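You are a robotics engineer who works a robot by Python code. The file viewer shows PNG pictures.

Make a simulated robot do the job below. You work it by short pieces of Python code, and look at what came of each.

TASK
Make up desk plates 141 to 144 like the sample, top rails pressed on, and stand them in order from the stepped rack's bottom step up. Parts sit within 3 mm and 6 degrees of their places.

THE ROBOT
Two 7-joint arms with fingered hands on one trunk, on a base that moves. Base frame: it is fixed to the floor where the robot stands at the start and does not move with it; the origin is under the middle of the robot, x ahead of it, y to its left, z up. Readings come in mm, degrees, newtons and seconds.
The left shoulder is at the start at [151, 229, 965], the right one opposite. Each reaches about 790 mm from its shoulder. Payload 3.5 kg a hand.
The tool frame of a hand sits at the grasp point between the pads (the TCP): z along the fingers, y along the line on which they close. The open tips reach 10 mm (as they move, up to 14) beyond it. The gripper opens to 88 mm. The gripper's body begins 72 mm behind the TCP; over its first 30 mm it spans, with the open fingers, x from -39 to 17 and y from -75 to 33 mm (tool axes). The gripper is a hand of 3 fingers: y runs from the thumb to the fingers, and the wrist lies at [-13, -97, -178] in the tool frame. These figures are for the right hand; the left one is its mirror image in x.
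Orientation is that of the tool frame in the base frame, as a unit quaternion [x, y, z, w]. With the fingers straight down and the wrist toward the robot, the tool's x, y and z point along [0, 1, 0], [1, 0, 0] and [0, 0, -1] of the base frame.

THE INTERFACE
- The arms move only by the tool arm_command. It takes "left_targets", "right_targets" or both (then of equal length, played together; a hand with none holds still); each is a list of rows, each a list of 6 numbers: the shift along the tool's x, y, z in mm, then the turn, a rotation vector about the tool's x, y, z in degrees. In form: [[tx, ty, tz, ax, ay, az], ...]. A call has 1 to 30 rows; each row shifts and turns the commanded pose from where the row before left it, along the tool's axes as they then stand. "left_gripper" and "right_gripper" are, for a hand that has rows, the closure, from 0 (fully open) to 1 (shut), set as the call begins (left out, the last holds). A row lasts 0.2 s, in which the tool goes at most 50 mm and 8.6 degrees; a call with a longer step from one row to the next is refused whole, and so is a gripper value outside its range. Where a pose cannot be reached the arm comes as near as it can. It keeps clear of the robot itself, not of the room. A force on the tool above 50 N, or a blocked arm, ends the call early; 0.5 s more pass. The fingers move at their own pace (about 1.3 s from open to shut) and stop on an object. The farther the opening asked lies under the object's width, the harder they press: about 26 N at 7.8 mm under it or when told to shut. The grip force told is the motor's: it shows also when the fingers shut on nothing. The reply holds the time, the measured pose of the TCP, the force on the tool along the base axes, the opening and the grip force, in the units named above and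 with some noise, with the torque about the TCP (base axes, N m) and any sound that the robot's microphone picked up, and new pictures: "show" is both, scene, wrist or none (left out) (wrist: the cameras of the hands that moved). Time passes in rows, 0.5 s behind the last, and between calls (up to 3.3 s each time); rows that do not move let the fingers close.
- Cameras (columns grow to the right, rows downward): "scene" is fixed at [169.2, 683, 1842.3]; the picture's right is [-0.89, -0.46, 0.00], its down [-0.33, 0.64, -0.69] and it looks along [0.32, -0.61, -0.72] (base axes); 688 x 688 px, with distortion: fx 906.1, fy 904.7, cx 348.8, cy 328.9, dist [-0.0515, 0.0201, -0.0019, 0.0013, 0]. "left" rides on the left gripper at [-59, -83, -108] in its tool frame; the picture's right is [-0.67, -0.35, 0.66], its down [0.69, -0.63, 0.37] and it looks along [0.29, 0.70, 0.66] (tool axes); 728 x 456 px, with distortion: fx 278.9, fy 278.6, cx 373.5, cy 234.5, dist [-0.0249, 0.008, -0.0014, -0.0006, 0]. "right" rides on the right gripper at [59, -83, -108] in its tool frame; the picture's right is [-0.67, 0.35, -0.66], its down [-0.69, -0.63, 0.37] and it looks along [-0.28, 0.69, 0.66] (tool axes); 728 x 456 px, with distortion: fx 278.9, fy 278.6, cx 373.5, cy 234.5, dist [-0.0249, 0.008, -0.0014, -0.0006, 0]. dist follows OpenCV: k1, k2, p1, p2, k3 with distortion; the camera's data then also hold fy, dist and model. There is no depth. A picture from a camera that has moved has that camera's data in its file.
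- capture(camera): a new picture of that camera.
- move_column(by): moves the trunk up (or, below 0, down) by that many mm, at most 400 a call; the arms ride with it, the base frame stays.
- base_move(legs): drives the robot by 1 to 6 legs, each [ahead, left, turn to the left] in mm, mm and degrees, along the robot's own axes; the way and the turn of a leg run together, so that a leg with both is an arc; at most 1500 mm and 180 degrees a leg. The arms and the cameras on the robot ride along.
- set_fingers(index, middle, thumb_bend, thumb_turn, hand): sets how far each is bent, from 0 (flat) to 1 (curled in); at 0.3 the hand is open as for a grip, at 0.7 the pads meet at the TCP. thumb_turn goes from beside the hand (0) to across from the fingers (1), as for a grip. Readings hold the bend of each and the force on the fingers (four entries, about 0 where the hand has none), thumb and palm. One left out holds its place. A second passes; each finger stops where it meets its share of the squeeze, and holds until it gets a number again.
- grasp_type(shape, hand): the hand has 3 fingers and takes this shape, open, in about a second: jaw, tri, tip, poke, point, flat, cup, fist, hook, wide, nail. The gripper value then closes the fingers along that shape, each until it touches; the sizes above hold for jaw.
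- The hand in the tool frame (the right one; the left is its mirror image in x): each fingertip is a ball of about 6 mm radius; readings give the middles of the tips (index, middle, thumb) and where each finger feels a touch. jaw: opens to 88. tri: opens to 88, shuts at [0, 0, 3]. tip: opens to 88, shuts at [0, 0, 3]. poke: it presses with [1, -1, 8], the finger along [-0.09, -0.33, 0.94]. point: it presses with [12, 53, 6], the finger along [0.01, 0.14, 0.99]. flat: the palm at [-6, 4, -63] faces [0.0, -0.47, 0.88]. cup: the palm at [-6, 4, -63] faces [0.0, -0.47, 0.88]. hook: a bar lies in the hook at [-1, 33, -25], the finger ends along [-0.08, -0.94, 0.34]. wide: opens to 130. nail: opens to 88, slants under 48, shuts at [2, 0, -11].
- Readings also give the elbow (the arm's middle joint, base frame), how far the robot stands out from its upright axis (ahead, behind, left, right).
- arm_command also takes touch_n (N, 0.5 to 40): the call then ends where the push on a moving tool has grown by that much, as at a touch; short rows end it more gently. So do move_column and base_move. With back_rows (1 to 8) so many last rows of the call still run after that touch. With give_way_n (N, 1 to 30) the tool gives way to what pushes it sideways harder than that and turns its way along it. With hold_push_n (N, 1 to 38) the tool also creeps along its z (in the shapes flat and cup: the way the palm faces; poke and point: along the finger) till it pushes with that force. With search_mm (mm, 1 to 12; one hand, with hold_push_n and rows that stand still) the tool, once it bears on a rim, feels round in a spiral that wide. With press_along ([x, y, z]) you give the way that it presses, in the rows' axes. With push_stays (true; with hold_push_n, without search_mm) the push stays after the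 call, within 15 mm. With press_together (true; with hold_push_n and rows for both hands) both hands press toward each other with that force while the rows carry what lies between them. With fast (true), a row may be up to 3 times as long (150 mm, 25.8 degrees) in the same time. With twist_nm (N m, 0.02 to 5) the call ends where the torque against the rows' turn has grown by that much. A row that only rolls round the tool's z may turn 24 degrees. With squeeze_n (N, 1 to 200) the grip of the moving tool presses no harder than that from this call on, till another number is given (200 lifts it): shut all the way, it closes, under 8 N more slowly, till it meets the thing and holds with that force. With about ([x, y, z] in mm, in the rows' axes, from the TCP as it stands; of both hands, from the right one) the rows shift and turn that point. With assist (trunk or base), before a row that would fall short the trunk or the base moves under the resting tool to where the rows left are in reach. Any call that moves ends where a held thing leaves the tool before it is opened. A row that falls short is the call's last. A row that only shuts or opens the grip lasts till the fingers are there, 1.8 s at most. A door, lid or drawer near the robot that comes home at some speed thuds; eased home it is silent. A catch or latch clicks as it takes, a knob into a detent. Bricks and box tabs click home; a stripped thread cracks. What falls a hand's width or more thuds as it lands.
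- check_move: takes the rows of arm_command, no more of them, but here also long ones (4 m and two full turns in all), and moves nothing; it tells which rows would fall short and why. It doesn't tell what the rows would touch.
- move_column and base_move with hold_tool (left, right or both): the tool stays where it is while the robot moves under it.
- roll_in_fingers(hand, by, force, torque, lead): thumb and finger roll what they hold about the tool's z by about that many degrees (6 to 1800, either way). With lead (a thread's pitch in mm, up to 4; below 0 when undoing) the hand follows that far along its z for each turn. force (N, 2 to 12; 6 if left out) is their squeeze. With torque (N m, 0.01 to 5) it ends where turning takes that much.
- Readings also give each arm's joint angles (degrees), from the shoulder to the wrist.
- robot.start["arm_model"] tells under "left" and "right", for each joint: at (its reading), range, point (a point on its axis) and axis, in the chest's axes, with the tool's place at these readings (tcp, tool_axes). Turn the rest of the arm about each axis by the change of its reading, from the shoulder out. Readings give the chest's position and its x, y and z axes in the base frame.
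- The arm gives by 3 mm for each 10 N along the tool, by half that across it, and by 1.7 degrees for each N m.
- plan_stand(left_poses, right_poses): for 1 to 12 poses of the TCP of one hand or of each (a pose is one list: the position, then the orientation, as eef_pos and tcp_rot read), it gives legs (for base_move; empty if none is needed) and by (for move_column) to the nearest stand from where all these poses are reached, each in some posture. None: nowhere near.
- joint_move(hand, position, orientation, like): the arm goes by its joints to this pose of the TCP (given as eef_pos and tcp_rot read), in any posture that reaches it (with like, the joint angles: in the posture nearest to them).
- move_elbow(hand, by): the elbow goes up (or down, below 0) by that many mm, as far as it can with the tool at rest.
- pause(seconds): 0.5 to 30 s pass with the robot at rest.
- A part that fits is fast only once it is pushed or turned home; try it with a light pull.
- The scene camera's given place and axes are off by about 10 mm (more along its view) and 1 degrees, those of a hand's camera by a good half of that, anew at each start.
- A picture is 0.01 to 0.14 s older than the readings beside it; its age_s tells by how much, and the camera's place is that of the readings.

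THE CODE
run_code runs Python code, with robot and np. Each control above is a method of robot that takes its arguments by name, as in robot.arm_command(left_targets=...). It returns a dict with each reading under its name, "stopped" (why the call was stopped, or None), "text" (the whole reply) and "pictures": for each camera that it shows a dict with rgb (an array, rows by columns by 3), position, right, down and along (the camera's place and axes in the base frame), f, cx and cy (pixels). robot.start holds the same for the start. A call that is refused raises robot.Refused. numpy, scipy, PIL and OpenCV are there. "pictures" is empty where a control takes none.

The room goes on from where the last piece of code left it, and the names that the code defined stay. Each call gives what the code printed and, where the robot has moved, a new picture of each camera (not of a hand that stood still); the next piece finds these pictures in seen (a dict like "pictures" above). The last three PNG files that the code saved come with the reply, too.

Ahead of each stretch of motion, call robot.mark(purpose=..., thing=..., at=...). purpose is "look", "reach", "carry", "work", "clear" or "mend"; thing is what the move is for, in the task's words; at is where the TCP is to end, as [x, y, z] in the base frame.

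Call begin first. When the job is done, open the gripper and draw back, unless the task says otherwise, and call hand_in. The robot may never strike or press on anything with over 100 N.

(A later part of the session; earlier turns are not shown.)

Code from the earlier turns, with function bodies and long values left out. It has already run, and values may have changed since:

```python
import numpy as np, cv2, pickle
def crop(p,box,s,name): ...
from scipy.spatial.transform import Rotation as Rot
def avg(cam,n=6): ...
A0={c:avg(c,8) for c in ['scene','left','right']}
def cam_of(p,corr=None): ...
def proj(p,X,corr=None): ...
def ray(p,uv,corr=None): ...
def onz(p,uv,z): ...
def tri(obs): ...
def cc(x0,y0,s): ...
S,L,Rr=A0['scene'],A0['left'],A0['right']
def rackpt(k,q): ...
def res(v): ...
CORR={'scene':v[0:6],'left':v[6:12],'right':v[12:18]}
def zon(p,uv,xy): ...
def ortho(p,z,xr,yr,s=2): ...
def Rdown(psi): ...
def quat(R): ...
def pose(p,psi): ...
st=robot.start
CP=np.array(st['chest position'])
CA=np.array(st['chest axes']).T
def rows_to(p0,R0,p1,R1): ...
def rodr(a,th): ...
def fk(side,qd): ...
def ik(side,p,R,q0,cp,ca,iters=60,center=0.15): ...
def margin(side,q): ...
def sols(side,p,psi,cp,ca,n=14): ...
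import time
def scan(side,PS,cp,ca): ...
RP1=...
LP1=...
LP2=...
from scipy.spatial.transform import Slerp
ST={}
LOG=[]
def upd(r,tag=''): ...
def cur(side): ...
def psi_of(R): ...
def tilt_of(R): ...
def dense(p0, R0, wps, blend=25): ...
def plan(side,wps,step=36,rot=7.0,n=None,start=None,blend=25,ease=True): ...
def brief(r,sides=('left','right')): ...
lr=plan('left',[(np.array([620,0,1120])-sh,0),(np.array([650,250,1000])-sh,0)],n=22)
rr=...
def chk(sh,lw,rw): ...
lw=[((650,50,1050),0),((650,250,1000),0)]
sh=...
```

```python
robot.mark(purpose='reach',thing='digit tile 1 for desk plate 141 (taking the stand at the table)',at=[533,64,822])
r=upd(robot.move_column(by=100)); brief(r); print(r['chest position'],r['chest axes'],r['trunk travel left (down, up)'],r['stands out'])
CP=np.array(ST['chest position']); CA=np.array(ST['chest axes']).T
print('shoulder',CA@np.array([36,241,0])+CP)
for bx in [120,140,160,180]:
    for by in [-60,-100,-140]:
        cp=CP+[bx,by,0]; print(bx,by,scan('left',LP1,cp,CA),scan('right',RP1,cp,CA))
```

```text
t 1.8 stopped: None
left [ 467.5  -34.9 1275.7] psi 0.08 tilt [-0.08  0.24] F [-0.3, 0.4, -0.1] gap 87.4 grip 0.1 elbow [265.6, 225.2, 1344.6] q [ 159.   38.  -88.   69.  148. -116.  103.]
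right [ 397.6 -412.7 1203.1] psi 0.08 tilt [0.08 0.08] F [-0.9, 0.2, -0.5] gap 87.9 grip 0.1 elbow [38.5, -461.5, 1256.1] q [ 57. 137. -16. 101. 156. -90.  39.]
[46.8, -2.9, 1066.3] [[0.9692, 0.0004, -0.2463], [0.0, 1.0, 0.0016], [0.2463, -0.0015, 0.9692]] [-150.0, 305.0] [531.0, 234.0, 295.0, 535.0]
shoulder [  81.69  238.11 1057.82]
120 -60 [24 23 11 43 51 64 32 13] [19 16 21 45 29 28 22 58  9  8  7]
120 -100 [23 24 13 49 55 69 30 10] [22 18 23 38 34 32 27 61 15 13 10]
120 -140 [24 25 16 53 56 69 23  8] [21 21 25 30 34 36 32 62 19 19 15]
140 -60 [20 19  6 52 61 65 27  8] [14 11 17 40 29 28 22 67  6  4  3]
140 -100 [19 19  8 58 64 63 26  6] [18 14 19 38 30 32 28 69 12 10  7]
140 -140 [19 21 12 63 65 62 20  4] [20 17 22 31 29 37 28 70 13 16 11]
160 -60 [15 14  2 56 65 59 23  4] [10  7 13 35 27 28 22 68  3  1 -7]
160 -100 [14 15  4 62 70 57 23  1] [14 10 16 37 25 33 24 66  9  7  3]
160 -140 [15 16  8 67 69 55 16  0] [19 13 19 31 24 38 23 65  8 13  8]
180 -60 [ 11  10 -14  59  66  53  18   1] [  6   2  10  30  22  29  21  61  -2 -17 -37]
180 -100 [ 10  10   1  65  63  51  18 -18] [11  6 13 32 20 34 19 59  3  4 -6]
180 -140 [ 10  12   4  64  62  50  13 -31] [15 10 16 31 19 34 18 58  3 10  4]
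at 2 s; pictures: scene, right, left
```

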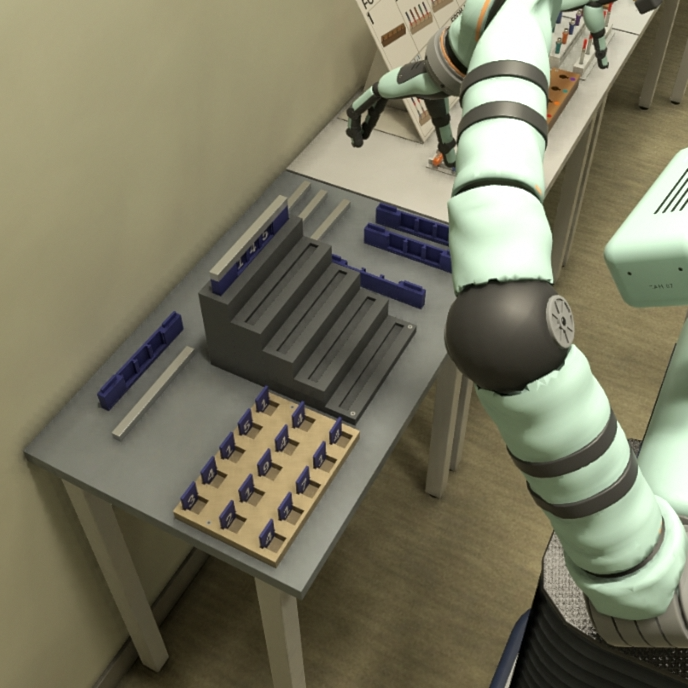

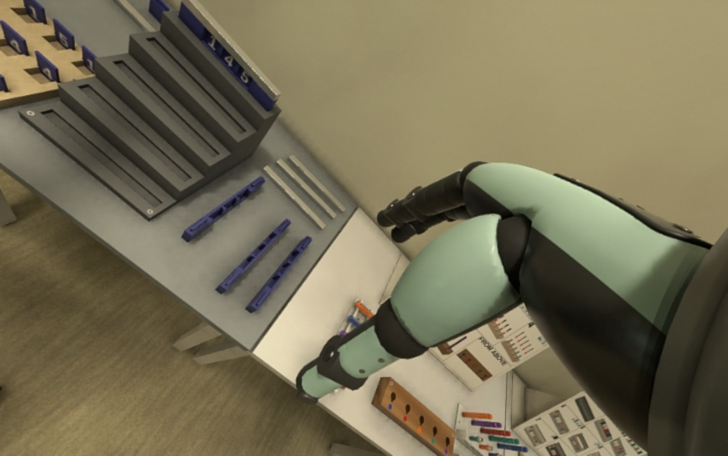

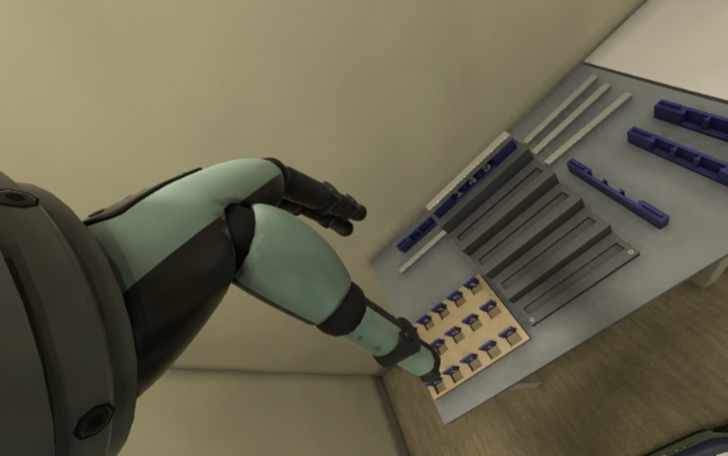

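```python
VIEWS=[]
def snap(cam,n=4,tag=''):
    p=avg(cam,n); p['tag']=tag; p['clock']=ST['clock']
    if cam!='scene': p['tcp']=cur(cam); p['gap']=ST[cam+'_finger_gap']; p['tips']=np.array(ST[cam+'_fingertips'])
    VIEWS.append(p); return p
for c in ['scene','left','right']:
    A0[c]['tag']='start'
    if c!='scene': A0[c]['tcp']=(np.array(st[c+'_eef_pos']),Rot.from_quat(st[c+'_tcp_rot']).as_matrix())
    VIEWS.append(A0[c])
A1={c:snap(c,6,'up') for c in ['scene','left','right']}
for c in ['left','right']:
    for A in(A0,A1):
        p,R=A[c]['tcp']; Rc,tc=cam_of(A[c]); print(c,R.T@(tc-p),Rot.from_matrix(R.T@Rc).as_rotvec(degrees=True))
lw=[((650,50,1150),0),((650,250,1000),0)]
sh=np.array([135,-120,0])
chk(sh,lw,[((560,-400,1000),0),((540,-250,930),0),((533,-100,910),0),((533,64,890),0),((533,64,820),0),((533,18,820),0),((533,18,880),0),((540,-130,900),45),((590,-287,890),90),((590,-287,835),90),((650,-287,835),90),((650,-287,900),90),((841,-380,850),0),((841,-380,795),0),((545,-125,900),0),((545,-125,830),0)])
chk(sh,lw+[((655,110,820),0),((595,203,820),0),((595,203,880),0),((860,53,880),0),((860,-7,835),0),((812,59,795),0),((700,59,920),0),((595,0,930),0),((595,-126,920),0),((595,-126,865),0)],[((560,-500,1000),0)])
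crop(A1['scene'],(280,170,470,340),6,'a.png')
```

```text
left [ -59.28  -84.29 -108.26] [ -41.62  -46.95 -130.72]
left [ -59.23  -84.43 -106.06] [ -41.7   -46.91 -130.75]
right [  59.85  -82.85 -107.43] [-41.65  46.7  130.82]
right [  57.87  -82.47 -106.7 ] [-41.7   46.88 130.84]
['right hand would fall short: row 3, 4, 5, 6, 7, 8, 9, 11, 12, 13, 14, 15, 16 (row 3: joint 2 at its end (1 is at the shoulder); short by 144.0 mm and 0.0 degrees; another posture of the arm reaches the last pose; with assist the robot looks for a place from which the rows are in reach)']
['every row is in reach']
at 2 s; pictures: scene, a.png
```

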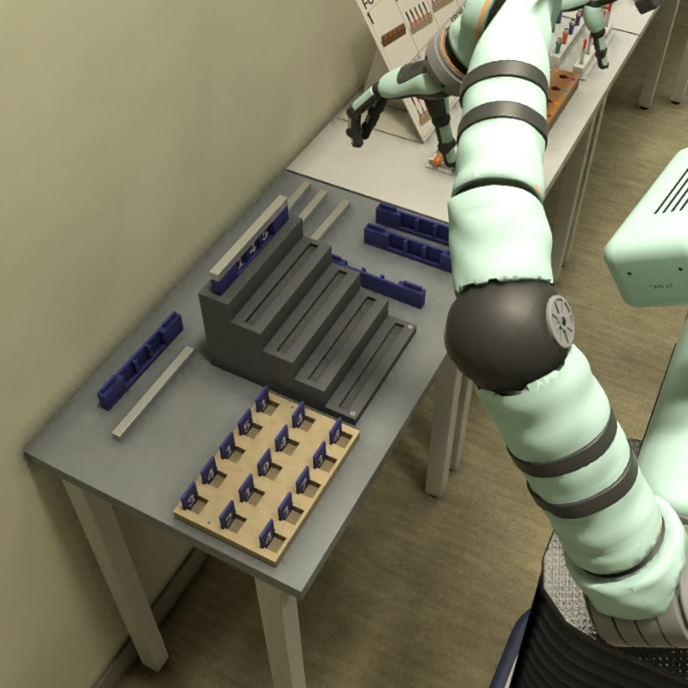

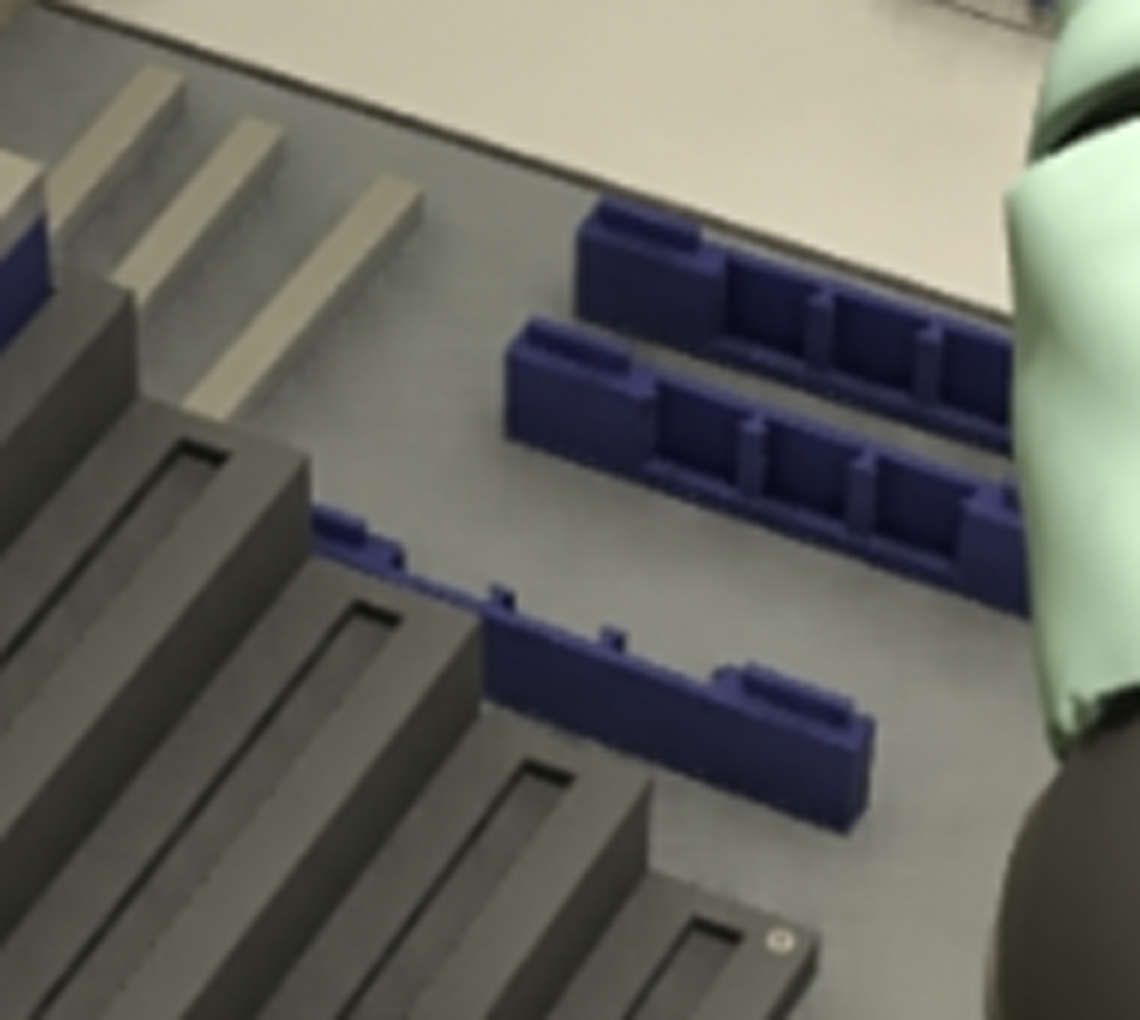

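```python
tail=[((533,64,890),0),((533,64,820),0),((533,18,820),0),((533,18,880),0),((540,-130,900),45),((590,-287,890),90),((590,-287,835),90),((650,-287,835),90),((650,-287,900),90),((841,-380,850),0),((841,-380,795),0),((545,-125,900),0),((545,-125,830),0)]
for via in [[((650,-400,1150),0),((620,-150,1050),0)],[((600,-250,1150),0),((560,-50,1050),0)],[((570,-100,1100),0)],[((700,-400,1100),0),((600,-100,1000),0)]]:
    chk(sh,lw,via+tail)
```

```text
['every row is in reach']
['every row is in reach']
['every row is in reach']
['every row is in reach']
at 2 s; pictures: scene
```

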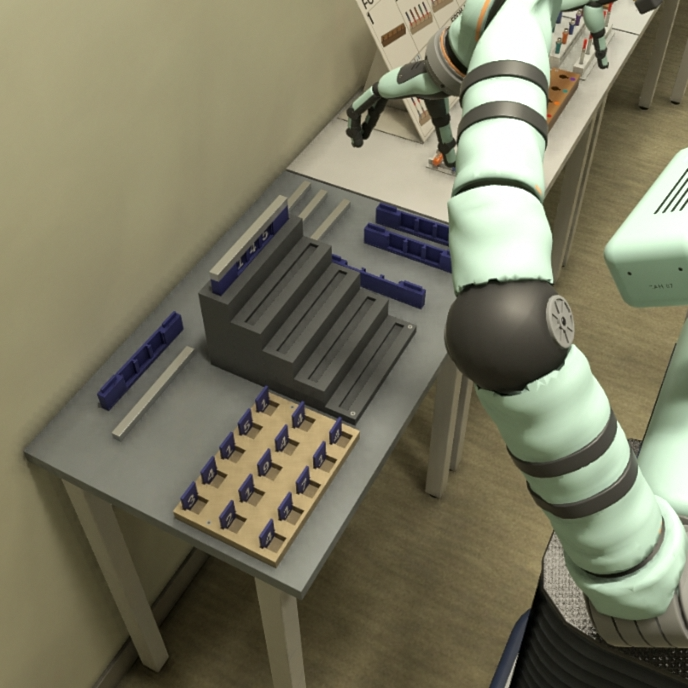

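```python
robot.mark(purpose='reach',thing='digit tile 1 for desk plate 141 (taking the stand at the table)',at=[533,64,822])
r=upd(robot.base_move(legs=[[135,-120,0]])); brief(r); print(r['robot x, y, heading'],r['chest position'])
A2={c:snap(c,4,'stand1') for c in ['left','right']}
```

```text
t 3.7 stopped: None
left [ 600.9 -158.8 1276.6] psi 0.08 tilt [0.08 0.24] F [-0.2, -0.5, 0.1] gap 87.4 grip 0.1 elbow [399.3, 101.7, 1340.2] q [ 159.   38.  -88.   69.  148. -116.  103.]
right [ 533.5 -537.3 1203.5] psi 0.08 tilt [0.16 0.  ] F [0.4, -1.2, 0.3] gap 87.9 grip 0.0 elbow [176.7, -584.1, 1256.8] q [ 57. 137. -16. 100. 156. -90.  39.]
[132.8, -123.2, -0.0] [182.4, -125.5, 1066.3]
at 4 s; pictures: scene, right, left
```

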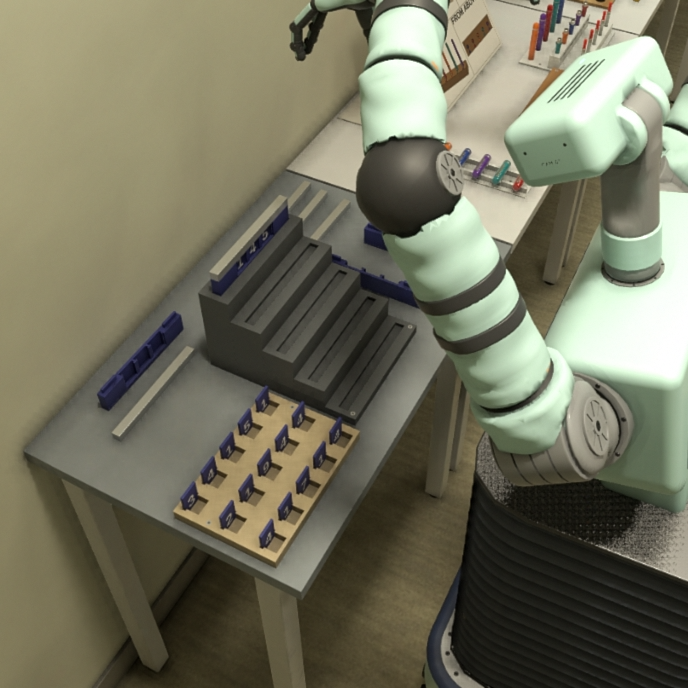

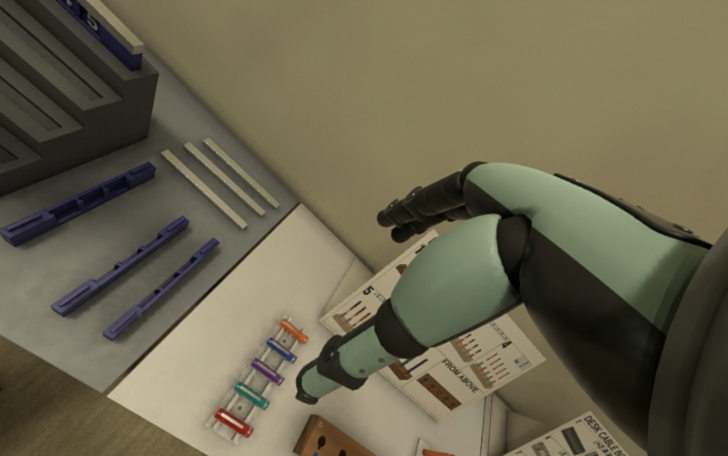

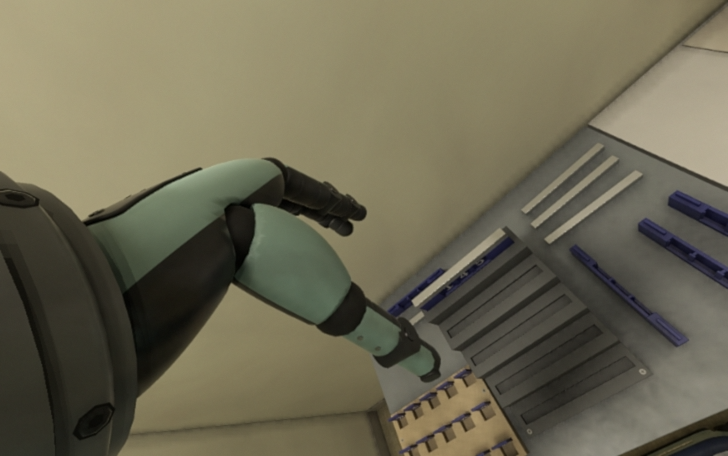

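```python
def go(side,wps,grip=None,tag='',check=True,pl={},**kw):
    rows=plan(side,wps,**pl)
    if check:
        c=robot.check_move(**{side+'_targets':rows})['text']
        if 'every row is in reach' not in c: print(c); raise RuntimeError('short')
    if grip is not None: kw[side+'_gripper']=grip
    r=upd(robot.arm_command(**{side+'_targets':rows},**kw),tag); brief(r,(side,)); return r
lr=plan('left',[((650,60,1160),0,100),((660,270,990),0)],n=20)
rr=plan('right',[((570,-180,1080),0,150),((540,-10,960),-1.4)],n=20)
c=robot.check_move(left_targets=lr,right_targets=rr)['text']; print(c)
assert 'every row' in c
robot.mark(purpose='reach',thing='digit tile 1 for desk plate 141',at=[533,64,822])
r=upd(robot.arm_command(left_targets=lr,right_targets=rr,right_gripper=0.66,left_gripper=0.66)); brief(r); print(r['right_fingertips'],r['chest position'])
A3={c:snap(c,4,'in1') for c in ['left','right']}
```

```text
every row is in reach
left fingertips at the last pose, as now bent (base frame): [[707.0, 267.0, 990.0], [708.0, 281.0, 989.0], [608.0, 272.0, 990.0]]
right fingertips at the last pose, as now bent (base frame): [[588.0, -4.0, 959.0], [589.0, -18.0, 958.0], [489.0, -6.0, 960.0]]
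t 10.6 stopped: None
left [657.6 271.6 991.5] psi 0.00 tilt [0.   0.16] F [0.0, -0.8, 0.6] gap 28.8 grip 0.0 elbow [294.1, 395.4, 1170.3] q [ 99. 107. -77. 113. 107. -68.  53.]
right [539.7  -6.8 961. ] psi -1.46 tilt [-0.08 -0.08] F [-0.5, 0.0, 0.5] gap 29.8 grip 0.2 elbow [484.3, -285.5, 1248.2] q [138.  22. -91. 108. 113. -96. 147.]
  >> left joints allow a turn about the tool's z of [70.0, -80.0]
  >> right joints allow a turn about the tool's z of [30.0, -160.0]
[[4.8, 21.2, 3.2], [-9.1, 21.2, 4.3], [0.2, -21.9, 2.5]] [182.0, -121.1, 1066.4]
at 11 s; pictures: scene, right, left
```

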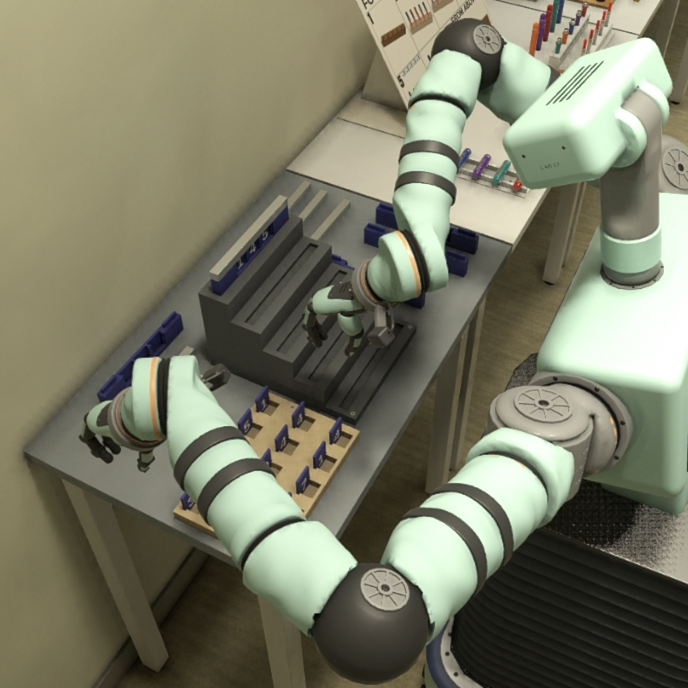

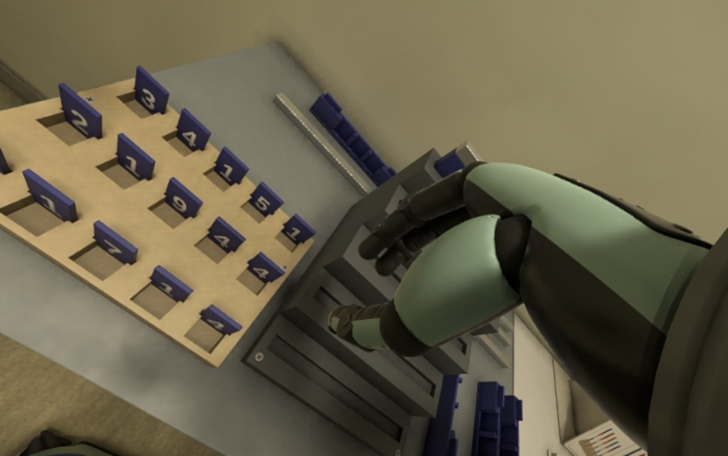

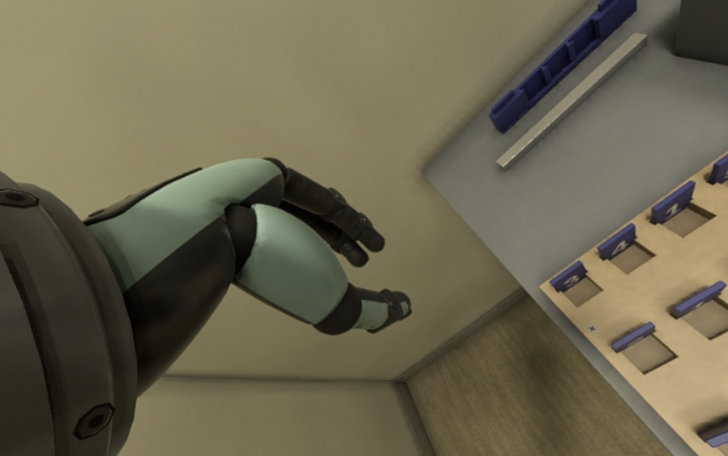

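```python
crop(A3['right'],(0,150,280,380),5,'a.png')
crop(A3['left'],(480,0,660,180),6,'b.png')
crop(A3['left'],(530,150,728,390),5,'c.png')
for c in ['left','right']:
    for A in(A0,A1,A2,A3):
        p,R=A[c]['tcp']; Rc,tc=cam_of(A[c]); print(c,R.T@(tc-p),Rot.from_matrix(R.T@Rc).as_rotvec(degrees=True))
```

```text
left [ -59.28  -84.29 -108.26] [ -41.62  -46.95 -130.72]
left [ -59.23  -84.43 -106.06] [ -41.7   -46.91 -130.75]
left [ -59.83  -82.84 -107.43] [ -41.45  -46.85 -130.96]
left [ -59.6   -83.2  -107.17] [ -41.46  -47.05 -130.83]
right [  59.85  -82.85 -107.43] [-41.65  46.7  130.82]
right [  57.87  -82.47 -106.7 ] [-41.7   46.88 130.84]
right [  57.52  -83.02 -106.64] [-41.64  46.8  130.94]
right [  58.25  -83.16 -108.5 ] [-41.46  46.74 130.8 ]
at 11 s; pictures: a.png, b.png, c.png
```

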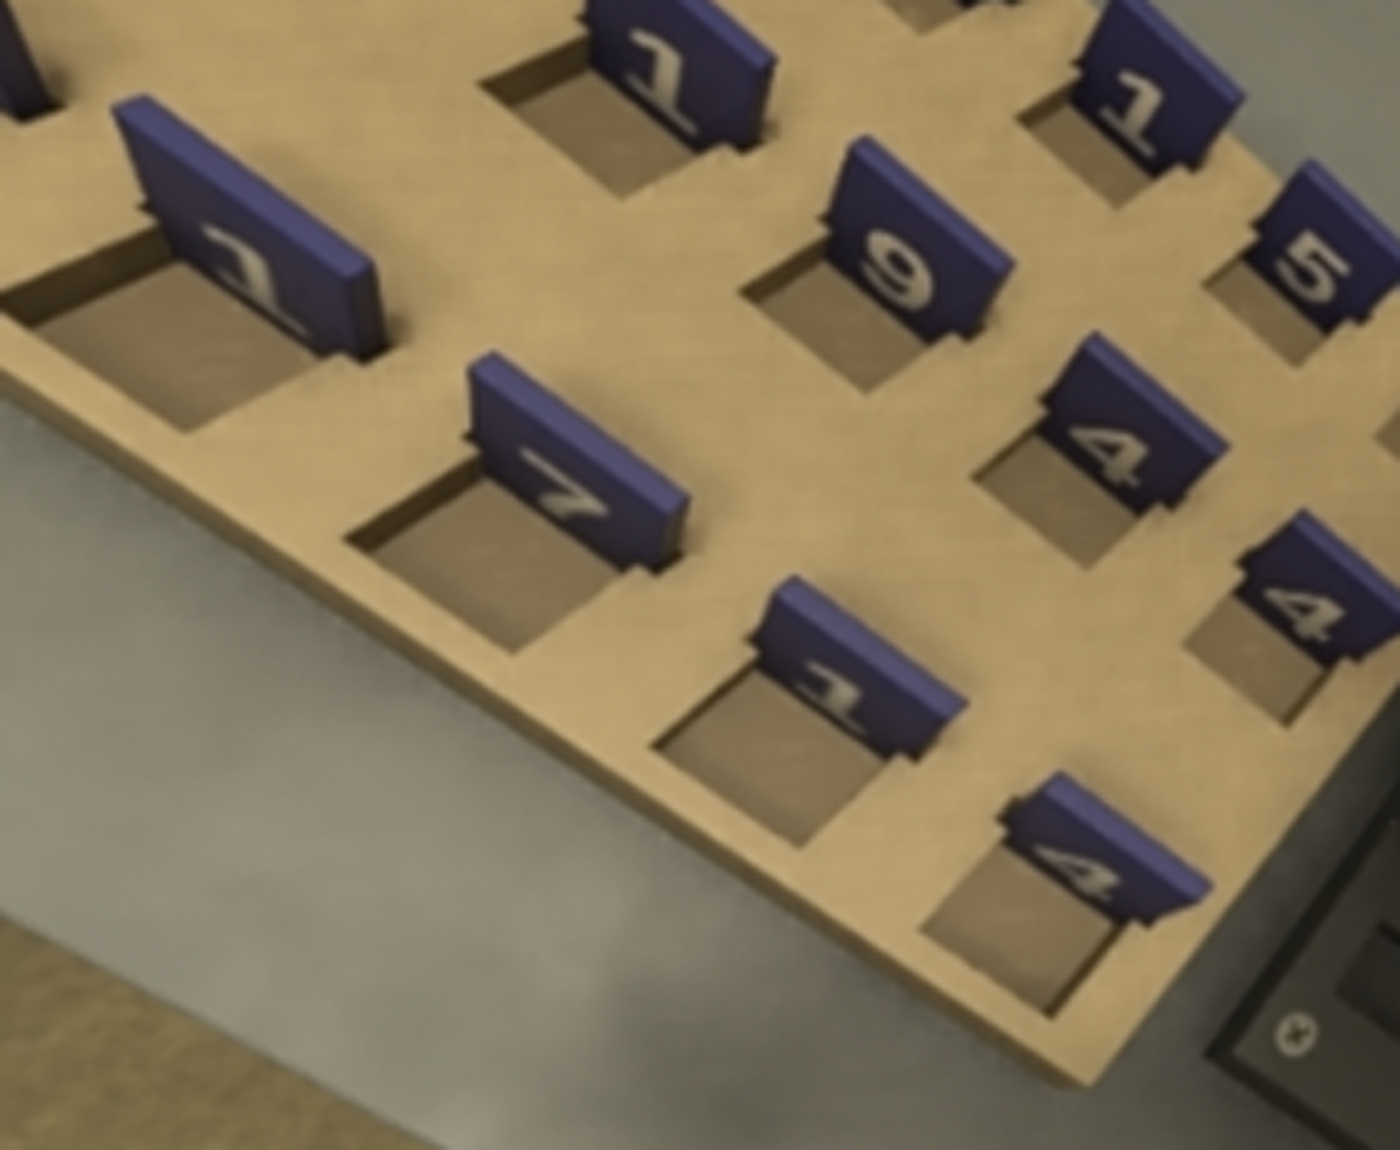

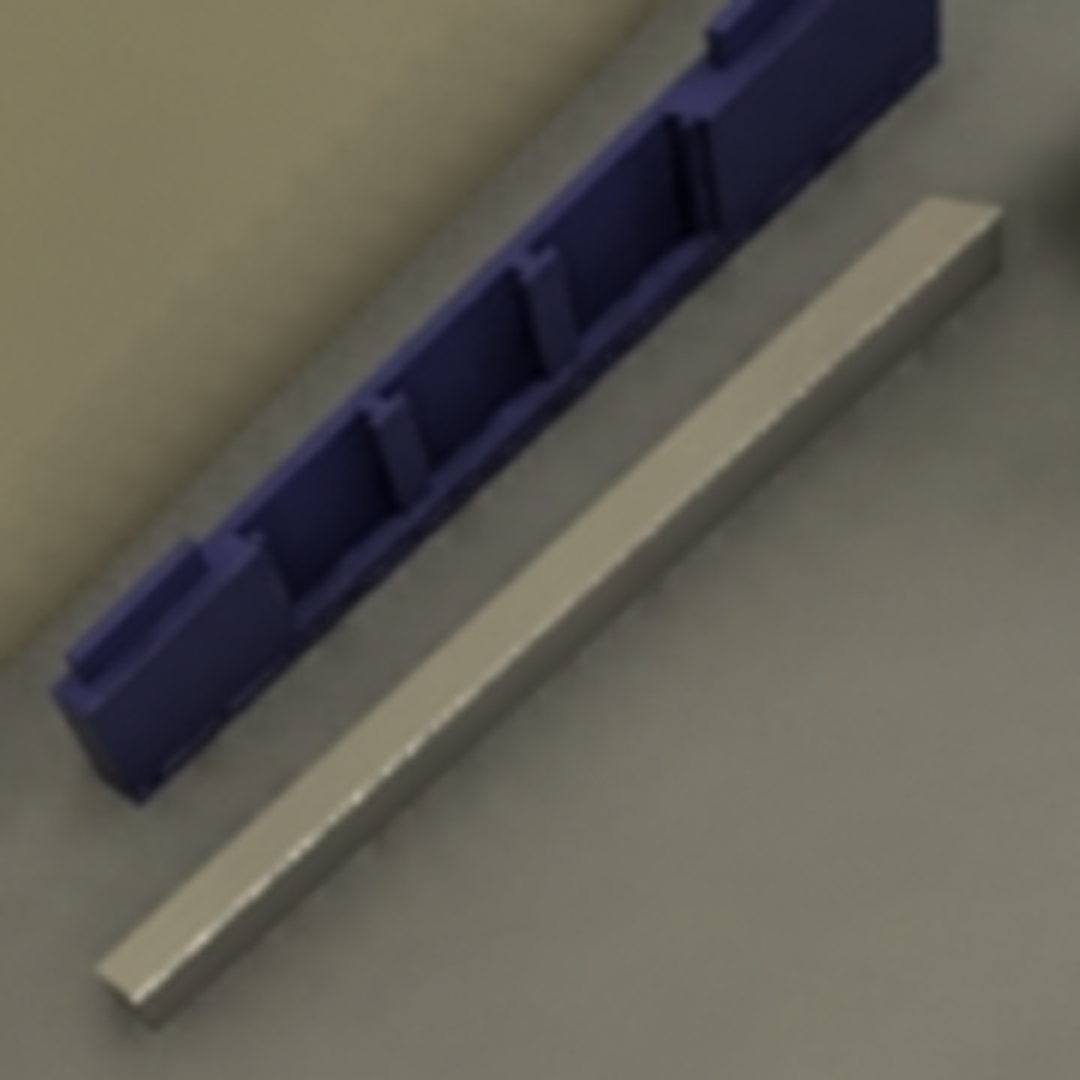

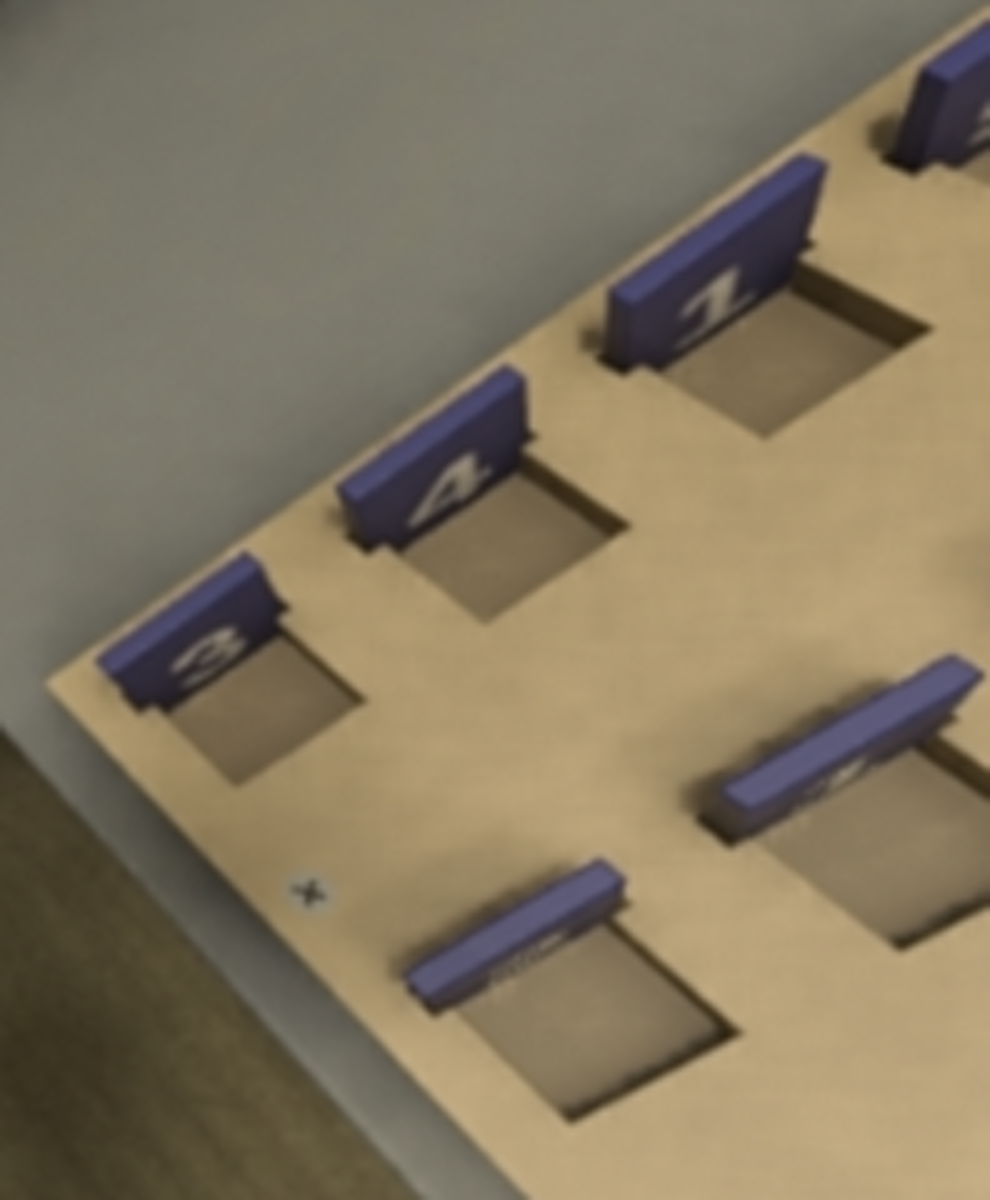

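```python
src=r'''
import numpy as np, cv2
from scipy.ndimage import map_coordinates, gaussian_filter
from PIL import Image
class Rec(dict):
    def __init__(s,d): s.d=d; s.used=set()
    def __getitem__(s,k): s.used.add(k); return s.d[k]
def rv(v):
    return cv2.Rodrigues(np.radians(np.array(v,float)))[0]
def opose(P,n):
    return rv([0,0,P[n+'.yaw']])@rv([P[n+'.rx'],P[n+'.ry'],0]),np.array([P[n+'.x'],P[n+'.y'],P[n+'.z']+P['zt']])
def B(x0,x1,y0,y1,z0,z1): return [x0,y0,z0,x1,y1,z1]
def m_rack(P):
    dx,dz,w,h=P['r.dx'],P['r.dz'],P['r.w']/2,P['r.h']
    a=[B(dx*i,dx*(i+1) if i<4 else dx*4+P['r.dlast'],-w,w,0,h+dz*i) for i in range(5)]
    s=[B(dx*i+P['r.sx']-P['r.sw']/2,dx*i+P['r.sx']+P['r.sw']/2,-P['r.sl']/2,P['r.sl']/2,h+dz*i-P['r.sd'],h+dz*i+1) for i in range(5)]
    return a,s
def m_tray(P):
    h=P['t.h']; a=[B(-P['t.x0'],P['t.x1'],-P['t.y0'],4*P['t.py']+P['t.y0'],0,h)]; s=[]
    for i in range(3):
        for j in range(5):
            x=i*P['t.px']; y=j*P['t.py']
            s.append(B(x-P['t.wl'],x,y-P['t.ww']/2,y+P['t.ww']/2,h-P['t.d'],h+1))
            s.append(B(x-P['t.st']/2,x+P['t.st']/2,y-P['t.sw']/2,y+P['t.sw']/2,h-P['t.d'],h+1))
    return a,s
def m_tile(P): return [B(-P['k.t']/2,P['k.t']/2,-P['k.w']/2,P['k.w']/2,0,P['k.h'])],[]
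def m_rail(P): return [B(-P['l.w']/2,P['l.w']/2,-P['l.l']/2,P['l.l']/2,0,P['l.h'])],[]
def m_holder(P):
    T,L,H=P['h.t']/2,P['h.l']/2,P['h.h']
    a=[B(-T,T,-L,L,0,H)]
    for sg in(-1,1):
        y=sorted([sg*P['h.g0'],sg*P['h.g1']]); a.append(B(P['h.gx']-P['h.gw']/2,P['h.gx']+P['h.gw']/2,y[0],y[1],H,H+P['h.gh']))
    s=[]
    for j in(-1,0,1):
        y=j*P['h.p']
        s.append(B(P['h.px']-P['h.pt']/2,P['h.px']+P['h.pt']/2,y-P['h.pw']/2,y+P['h.pw']/2,P['h.f'],H+1))
        s.append(B(-T-1,P['h.px'],y-P['h.ww']/2,y+P['h.ww']/2,P['h.f'],H+1))
    s.append(B(-T-1,P['h.fx'],-P['h.p']-P['h.ww']/2,P['h.p']+P['h.ww']/2,P['h.f'],H+1))
    return a,s
MODEL={'rack':m_rack,'tray':m_tray,'K':m_tile,'L':m_rail,'H':m_holder}
def model(P,n):
    a,s=MODEL[n if n in MODEL else n[0]](P); return np.array(a+s,float),len(a)
def inside(X,bx,na):
    m=((X[:,None,:]>bx[None,:,:3])&(X[:,None,:]<bx[None,:,3:])).all(2)
    return m[:,:na].any(1)&~m[:,na:].any(1)
def samples(P,n,ds):
    bx,na=model(P,n); bi=[];fr=[];ax=[]
    for b in range(len(bx)):
        for a in range(3):
            Ln=bx[b,3+a]-bx[b,a]; k=max(1,int(Ln/ds)); o=[i for i in range(3) if i!=a]
            for f0 in(0,1):
                for f1 in(0,1):
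                    f=np.zeros((k,3)); f[:,a]=(np.arange(k)+.5)/k; f[:,o[0]]=f0; f[:,o[1]]=f1
                    fr.append(f); bi+= [b]*k; ax+=[a]*k
    fr=np.vstack(fr); bi=np.array(bi); ax=np.array(ax)
    lo_b=np.repeat(bi[:,None],3,1)
    # the rims of the cut-outs lie on the faces of the solid boxes: add those
    F=[fr];LB=[lo_b];AX=[ax]
    for b in range(na,len(bx)):
        for c in range(na):
            for d in range(3):
                for sd in(0,1):
                    v=bx[c,d+3*sd]
                    if bx[b,d]<v<bx[b,d+3]:
                        m=(bi==b)&(ax!=d)&(fr[:,d]==sd)
                        f=fr[m].copy(); l=lo_b[m].copy(); l[:,d]=c
                        F.append(f);LB.append(l);AX.append(ax[m])
    fr=np.vstack(F);lb=np.vstack(LB);ax=np.concatenate(AX)
    X=locpts(bx,lb,fr); E=np.eye(3); e1=E[(ax+1)%3]*.03; e2=E[(ax+2)%3]*.03
    cnt=sum(inside(X+s1*e1+s2*e2,bx,na).astype(int) for s1 in(-1,1) for s2 in(-1,1))
    m=(cnt==1)|(cnt==3)
    return lb[m],fr[m],ax[m],cnt[m]
def locpts(bx,lb,fr):
    c=np.arange(3)[None,:]; lo=bx[lb,c]; hi=bx[lb,c+3]; return lo+fr*(hi-lo)
def hidden(X,C,bx,na):
    D=C-X; Ln=np.linalg.norm(D,axis=1,keepdims=True); D=D/Ln; D[np.abs(D)<1e-9]=1e-9
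    t0=(bx[None,:,:3]-X[:,None,:])/D[:,None,:]; t1=(bx[None,:,3:]-X[:,None,:])/D[:,None,:]
    tn=np.minimum(t0,t1).max(2); tf=np.maximum(t0,t1).min(2); ok=(tf>tn)&(tf>0.05)
    tt=np.concatenate([np.maximum(tn[:,:na],.05),tf[:,na:]],1)+.01
    i,j=np.where(ok); out=np.zeros(len(X),bool)
    if len(i): 
        ins=inside(X[i]+D[i]*tt[i,j][:,None],bx,na); out[i[ins]]=True
    return out
def campose(P,v):
    c=v['cam']; R=v['R0']; t=v['t0']; n='v%d'%v['id']
    t=t+R@np.array([P[c+'.%d'%i] for i in range(3)]); R=R@rv([P[c+'.%d'%i] for i in range(3,6)])
    if c!='scene':
        t=t+np.array([P[n+'.%d'%i] for i in range(3)]); R=rv([P[n+'.%d'%i] for i in range(3,6)])@R
    return R,t
def pj(P,v,X,cp=None):
    R,t=cp if cp is not None else campose(P,v); Y=(X-t)@R; z=np.where(Y[:,2]>1,Y[:,2],np.nan); x=Y[:,0]/z; y=Y[:,1]/z
    k1,k2,p1,p2,k3=v['dist']; r2=x*x+y*y; d=1+k1*r2+k2*r2*r2; c=v['cam']; fs=1+P[c+'.f']/100
    return np.stack([fs*v['f']*(x*d+2*p1*x*y+p2*(r2+2*x*x))+v['cx']+P[c+'.cx'],fs*v['fy']*(y*d+p1*(r2+2*y*y)+2*p2*x*y)+v['cy']+P[c+'.cy']],1)
_SC={}
def visible(P,v,n,occ,ds):
    key=(n if n in MODEL else n[0],ds,model(P,n)[0].round(2).tobytes())
    if key not in _SC: _SC[key]=samples(P,n,ds)
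    lb,fr,ax,cnt=_SC[key]; bx,na=model(P,n); R,t=opose(P,n); X=locpts(bx,lb,fr)@R.T+t
    cp=campose(P,v); uv=pj(P,v,X,cp); Hh,W=v['rgb'].shape[:2]
    with np.errstate(invalid='ignore'): m=(uv[:,0]>4)&(uv[:,0]<W-5)&(uv[:,1]>4)&(uv[:,1]<Hh-5)
    idx=np.where(m)[0]
    for o in set(occ)|{n}:
        if not len(idx): break
        Ro,to=opose(P,o); b2,n2=model(P,o)
        idx=idx[~hidden((X[idx]-to)@Ro,(cp[1]-to)@Ro,b2,n2)]
    d=pj(P,v,X[idx]+R.T[ax[idx]]*.3,cp)-uv[idx]; sc=np.linalg.norm(d,axis=1)/.3; d/=np.maximum(sc[:,None]*.3,1e-9)
    return dict(lb=lb[idx],fr=fr[idx],ax=ax[idx],cnt=cnt[idx],uv=uv[idx],tan=d,sc=sc)
def match(P,v,names,occ=None,rng=1.6,gap=2.6,thr=3.0,pxs=2.5):
    from scipy.spatial import cKDTree
    occ=list(set((occ if occ is not None else v['objs']))|set(names)); vis={}
    C=campose(P,v)[1]
    for n in occ:
        dist=np.linalg.norm(opose(P,n)[1]-C); ds=float(2**np.round(np.log2(max(pxs*dist/v['f'],.9))))
        vis[n]=visible(P,v,n,occ,ds)
    alluv=np.vstack([vis[n]['uv'] for n in vis]); alltan=np.vstack([vis[n]['tan'] for n in vis])
    if not len(alluv): return []
    tree=cKDTree(alluv); out=[]
    if 'sm' not in v: v['sm']=gaussian_filter(v['rgb'].astype(np.float32),(.5,.5,0))
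    ss=np.arange(-rng-.5,rng+.51,.125)
    for n in names:
        s=vis[n]; uv=s['uv']; N=len(uv)
        if not N: continue
        tn=s['tan']; nr=np.stack([-tn[:,1],tn[:,0]],1); ok=np.ones(N,bool)
        for i,js in enumerate(tree.query_ball_point(uv,gap+.8)):
            d=alluv[js]-uv[i]; a=np.abs(d@nr[i]); b=np.abs(d@tn[i]); par=np.abs(alltan[js]@tn[i])
            if ((a>.35)&(a<gap)&(b<1.8)).any() or ((par<.95)&(np.hypot(a,b)<1.8)).any(): ok[i]=False
        if v.get('mask') is not None: ok&=~v['mask'][uv[:,1].round().astype(int),uv[:,0].round().astype(int)]
        prof=0
        for o in(-1,0,1):
            Q=uv[:,None,:]+o*tn[:,None,:]+ss[None,:,None]*nr[:,None,:]
            prof=prof+np.stack([map_coordinates(v['sm'][...,c],[Q[...,1],Q[...,0]],order=1,mode='nearest') for c in range(3)],2)/3
        g=np.linalg.norm(prof[:,8:]-prof[:,:-8],axis=2); g=gaussian_filter(g,(0,2),mode='nearest'); s2=ss[4:-4]
        k=g.argmax(1); ok&=(k>0)&(k<len(s2)-1); k=np.clip(k,1,len(s2)-2); ii=np.arange(N)
        g0,g1,g2=g[ii,k-1],g[ii,k],g[ii,k+1]; off=s2[k]+.125*.5*(g0-g2)/np.minimum(g0-2*g1+g2,-1e-6); ok&=g1>thr
        if ok.any(): out.append(dict(v=v,n=n,lb=s['lb'][ok],fr=s['fr'][ok],ax=s['ax'][ok],nr=nr[ok],m=(uv+off[:,None]*nr)[ok],w=(np.minimum(1,g1/14)*np.where(s['cnt']==3,.4,1))[ok]))
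    return out
def gres(P,g):
    bx,na=model(P,g['n']); R,t=opose(P,g['n']); uv=pj(P,g['v'],locpts(bx,g['lb'],g['fr'])@R.T+t)
    return ((uv-g['m'])*g['nr']).sum(1)
def solve(P,groups,pri,extra=(),iters=3,sig=.6,cs=.35):
    names=list(pri); ix={n:i for i,n in enumerate(names)}; n=len(names)
    for it in range(iters):
        Hs=np.zeros((n,n)); b=np.zeros(n)
        for g in list(groups)+list(extra):
            f=g if callable(g) else (lambda Q,g=g:gres(Q,g))
            rec=Rec(P); r=np.atleast_1d(f(rec)); us=[k for k in rec.used if k in ix]
            if not us: continue
            J=np.zeros((len(r),len(us)))
            for j,k in enumerate(us):
                o=P[k]; P[k]=o+1e-3; J[:,j]=(f(P)-r)/1e-3; P[k]=o
            w=np.ones(len(r)) if callable(g) else g['w']**2/sig**2/(1+(r/cs)**2)
            ii=[ix[k] for k in us]; Hs[np.ix_(ii,ii)]+=J.T@(J*w[:,None]); b[ii]-=J.T@(w*r)
        for k,(m,s) in pri.items(): Hs[ix[k],ix[k]]+=1/s**2; b[ix[k]]-=(P[k]-m)/s**2
        d=np.linalg.solve(Hs,b)
        for k in names: P[k]+=d[ix[k]]
    return dict(zip(names,np.sqrt(np.diag(np.linalg.inv(Hs)))))
def overlay(P,v,names,box=None,s=None,name='a.png',occ=None,groups=None,gain=1.0):
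    occ=list(set(occ if occ is not None else v['objs'])|set(names))
    vis=[visible(P,v,n,occ,1.0) for n in names]; uv=np.vstack([a['uv'] for a in vis]); Hh,W=v['rgb'].shape[:2]
    if box is None: box=(max(0,int(uv[:,0].min())-10),max(0,int(uv[:,1].min())-10),min(W,int(uv[:,0].max())+10),min(Hh,int(uv[:,1].max())+10))
    x0,y0,x1,y1=box
    if s is None: s=max(1,int(1300/max(x1-x0,y1-y0)))
    im=cv2.resize(np.clip(v['rgb'][y0:y1,x0:x1]*float(gain),0,255).astype(np.uint8),None,fx=s,fy=s,interpolation=cv2.INTER_CUBIC)
    def dots(U,col):
        for u in U: cv2.circle(im,(int(round(((u[0]-x0+.5)*s-.5)*16)),int(round(((u[1]-y0+.5)*s-.5)*16))),12,col,-1,cv2.LINE_AA,4)
    dots(uv,(255,60,60))
    for g in groups or []:
        if g['v'] is v: dots(g['m'],(60,255,60))
    if name: Image.fromarray(im).save(name)
    return im
'''
open('ef.py','w').write(src); exec(src)
P={'zt':786.,'r.dx':50,'r.dz':35,'r.w':206,'r.h':12.5,'r.dlast':50,'r.sx':25,'r.sw':14.5,'r.sl':188.5,'r.sd':6,
't.h':14,'t.x0':29,'t.x1':129,'t.y0':23,'t.px':60.5,'t.py':46.3,'t.wl':22,'t.ww':23,'t.d':9,'t.st':5.4,'t.sw':29.5,
'k.t':4,'k.w':28,'k.h':36,'l.w':13.5,'l.l':186.5,'l.h':10.5,
'h.t':13,'h.l':186,'h.h':32,'h.g0':55,'h.g1':88,'h.gx':0,'h.gw':4,'h.gh':5,'h.p':32,'h.px':0,'h.pt':5.4,'h.pw':29.4,'h.ww':25,'h.f':5,'h.fx':-5.5}
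def setobj(n,x,y,z,yaw,rx=0,ry=0):
    for k,a in zip(['x','y','z','yaw','rx','ry'],[x,y,z,yaw,rx,ry]): P[n+'.'+k]=float(a)
setobj('rack',517.45,-124.93,0,-1.48); setobj('tray',533.3,18.4,0,-1.2)
setobj('H0',859,23,0,-2.6); setobj('H1',619.7,-286.3,0,88.4); setobj('H2',585.6,-383.6,0,-90.6); setobj('H3',589.6,-442,0,-89.7)
setobj('L0',812.6,58.9,0,-1.4); setobj('L1',754.4,-364,0,-3.2); setobj('L2',802.1,-370.5,0,-1); setobj('L3',841.5,-380.2,0,-.6)
Rk,tk=opose(P,'rack'); a=tk+Rk@[225,0,0]; setobj('Hs',a[0],a[1],12.5+140-6,-1.48); setobj('Ls',a[0],a[1],12.5+140-6+32,-1.48)
Rt,tt_=opose(P,'tray')
for i in range(3):
    for j in range(5):
        a=tt_+Rt@[60.5*i,46.3*j,0]; setobj('K%d%d'%(i,j),a[0],a[1],5,-1.2)
for c in CORR:
    for i in range(6): P[c+'.%d'%i]=float(CORR[c][i])
    P[c+'.f']=0.;P[c+'.cx']=0.;P[c+'.cy']=0.
TILES=['K%d%d'%(i,j) for i in range(3) for j in range(5)]
OBJS=['rack','tray','H0','H1','H2','H3','L0','L1','L2','L3','Hs','Ls']+TILES
def handmask(v):
    m=np.zeros((456,728),np.uint8); mir=(lambda u:(747-u[0],u[1])) if v['cam']=='left' else (lambda u:u)
    poly=[(728,225),(690,228),(600,190),(540,166),(478,155),(455,170),(455,215),(425,240),(395,272),(385,300),(372,318),(378,345),(400,363),(425,360),(440,347),(522,311),(560,370),(600,456),(747,456),(747,225)]
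    cv2.fillPoly(m,[np.array([mir(u) for u in poly],np.int32)],1)
    p,R=v['tcp']; tips=v.get('tips',np.array(st[v['cam']+'_fingertips'])); uv=pj(P,v,tips@R.T+p)
    I=lambda u:(int(u[0]),int(u[1]))
    cv2.line(m,I(mir((395,330))),I(uv[2]),1,50)
    for k in(0,1):
        mid=(np.array(mir((465,185)))+uv[k])/2+[0,-12]
        cv2.line(m,I(mir((465,185))),I(mid),1,46); cv2.line(m,I(mid),I(uv[k]),1,34)
    return m>0
def reg(v,objs=None):
    v['id']=[i for i,w in enumerate(VIEWS) if w is v][0]; v['R0'],v['t0']=cam_of(v)
    for i in range(6): P['v%d.%d'%(v['id'],i)]=0.
    v['objs']=list(objs if objs is not None else OBJS)
    v['mask']=handmask(v) if v['cam']!='scene' else None
for v in VIEWS: reg(v)
t0=time.time()
overlay(P,A3['right'],OBJS,box=(0,40,540,456),s=3,name='a.png'); overlay(P,A3['left'],OBJS,box=(470,0,728,456),s=3,name='b.png'); overlay(P,A1['scene'],OBJS,box=(80,170,470,570),s=3,name='c.png'); print(time.time()-t0)
```

```text
3.255167245864868
at 11 s; pictures: a.png, b.png, c.png
```

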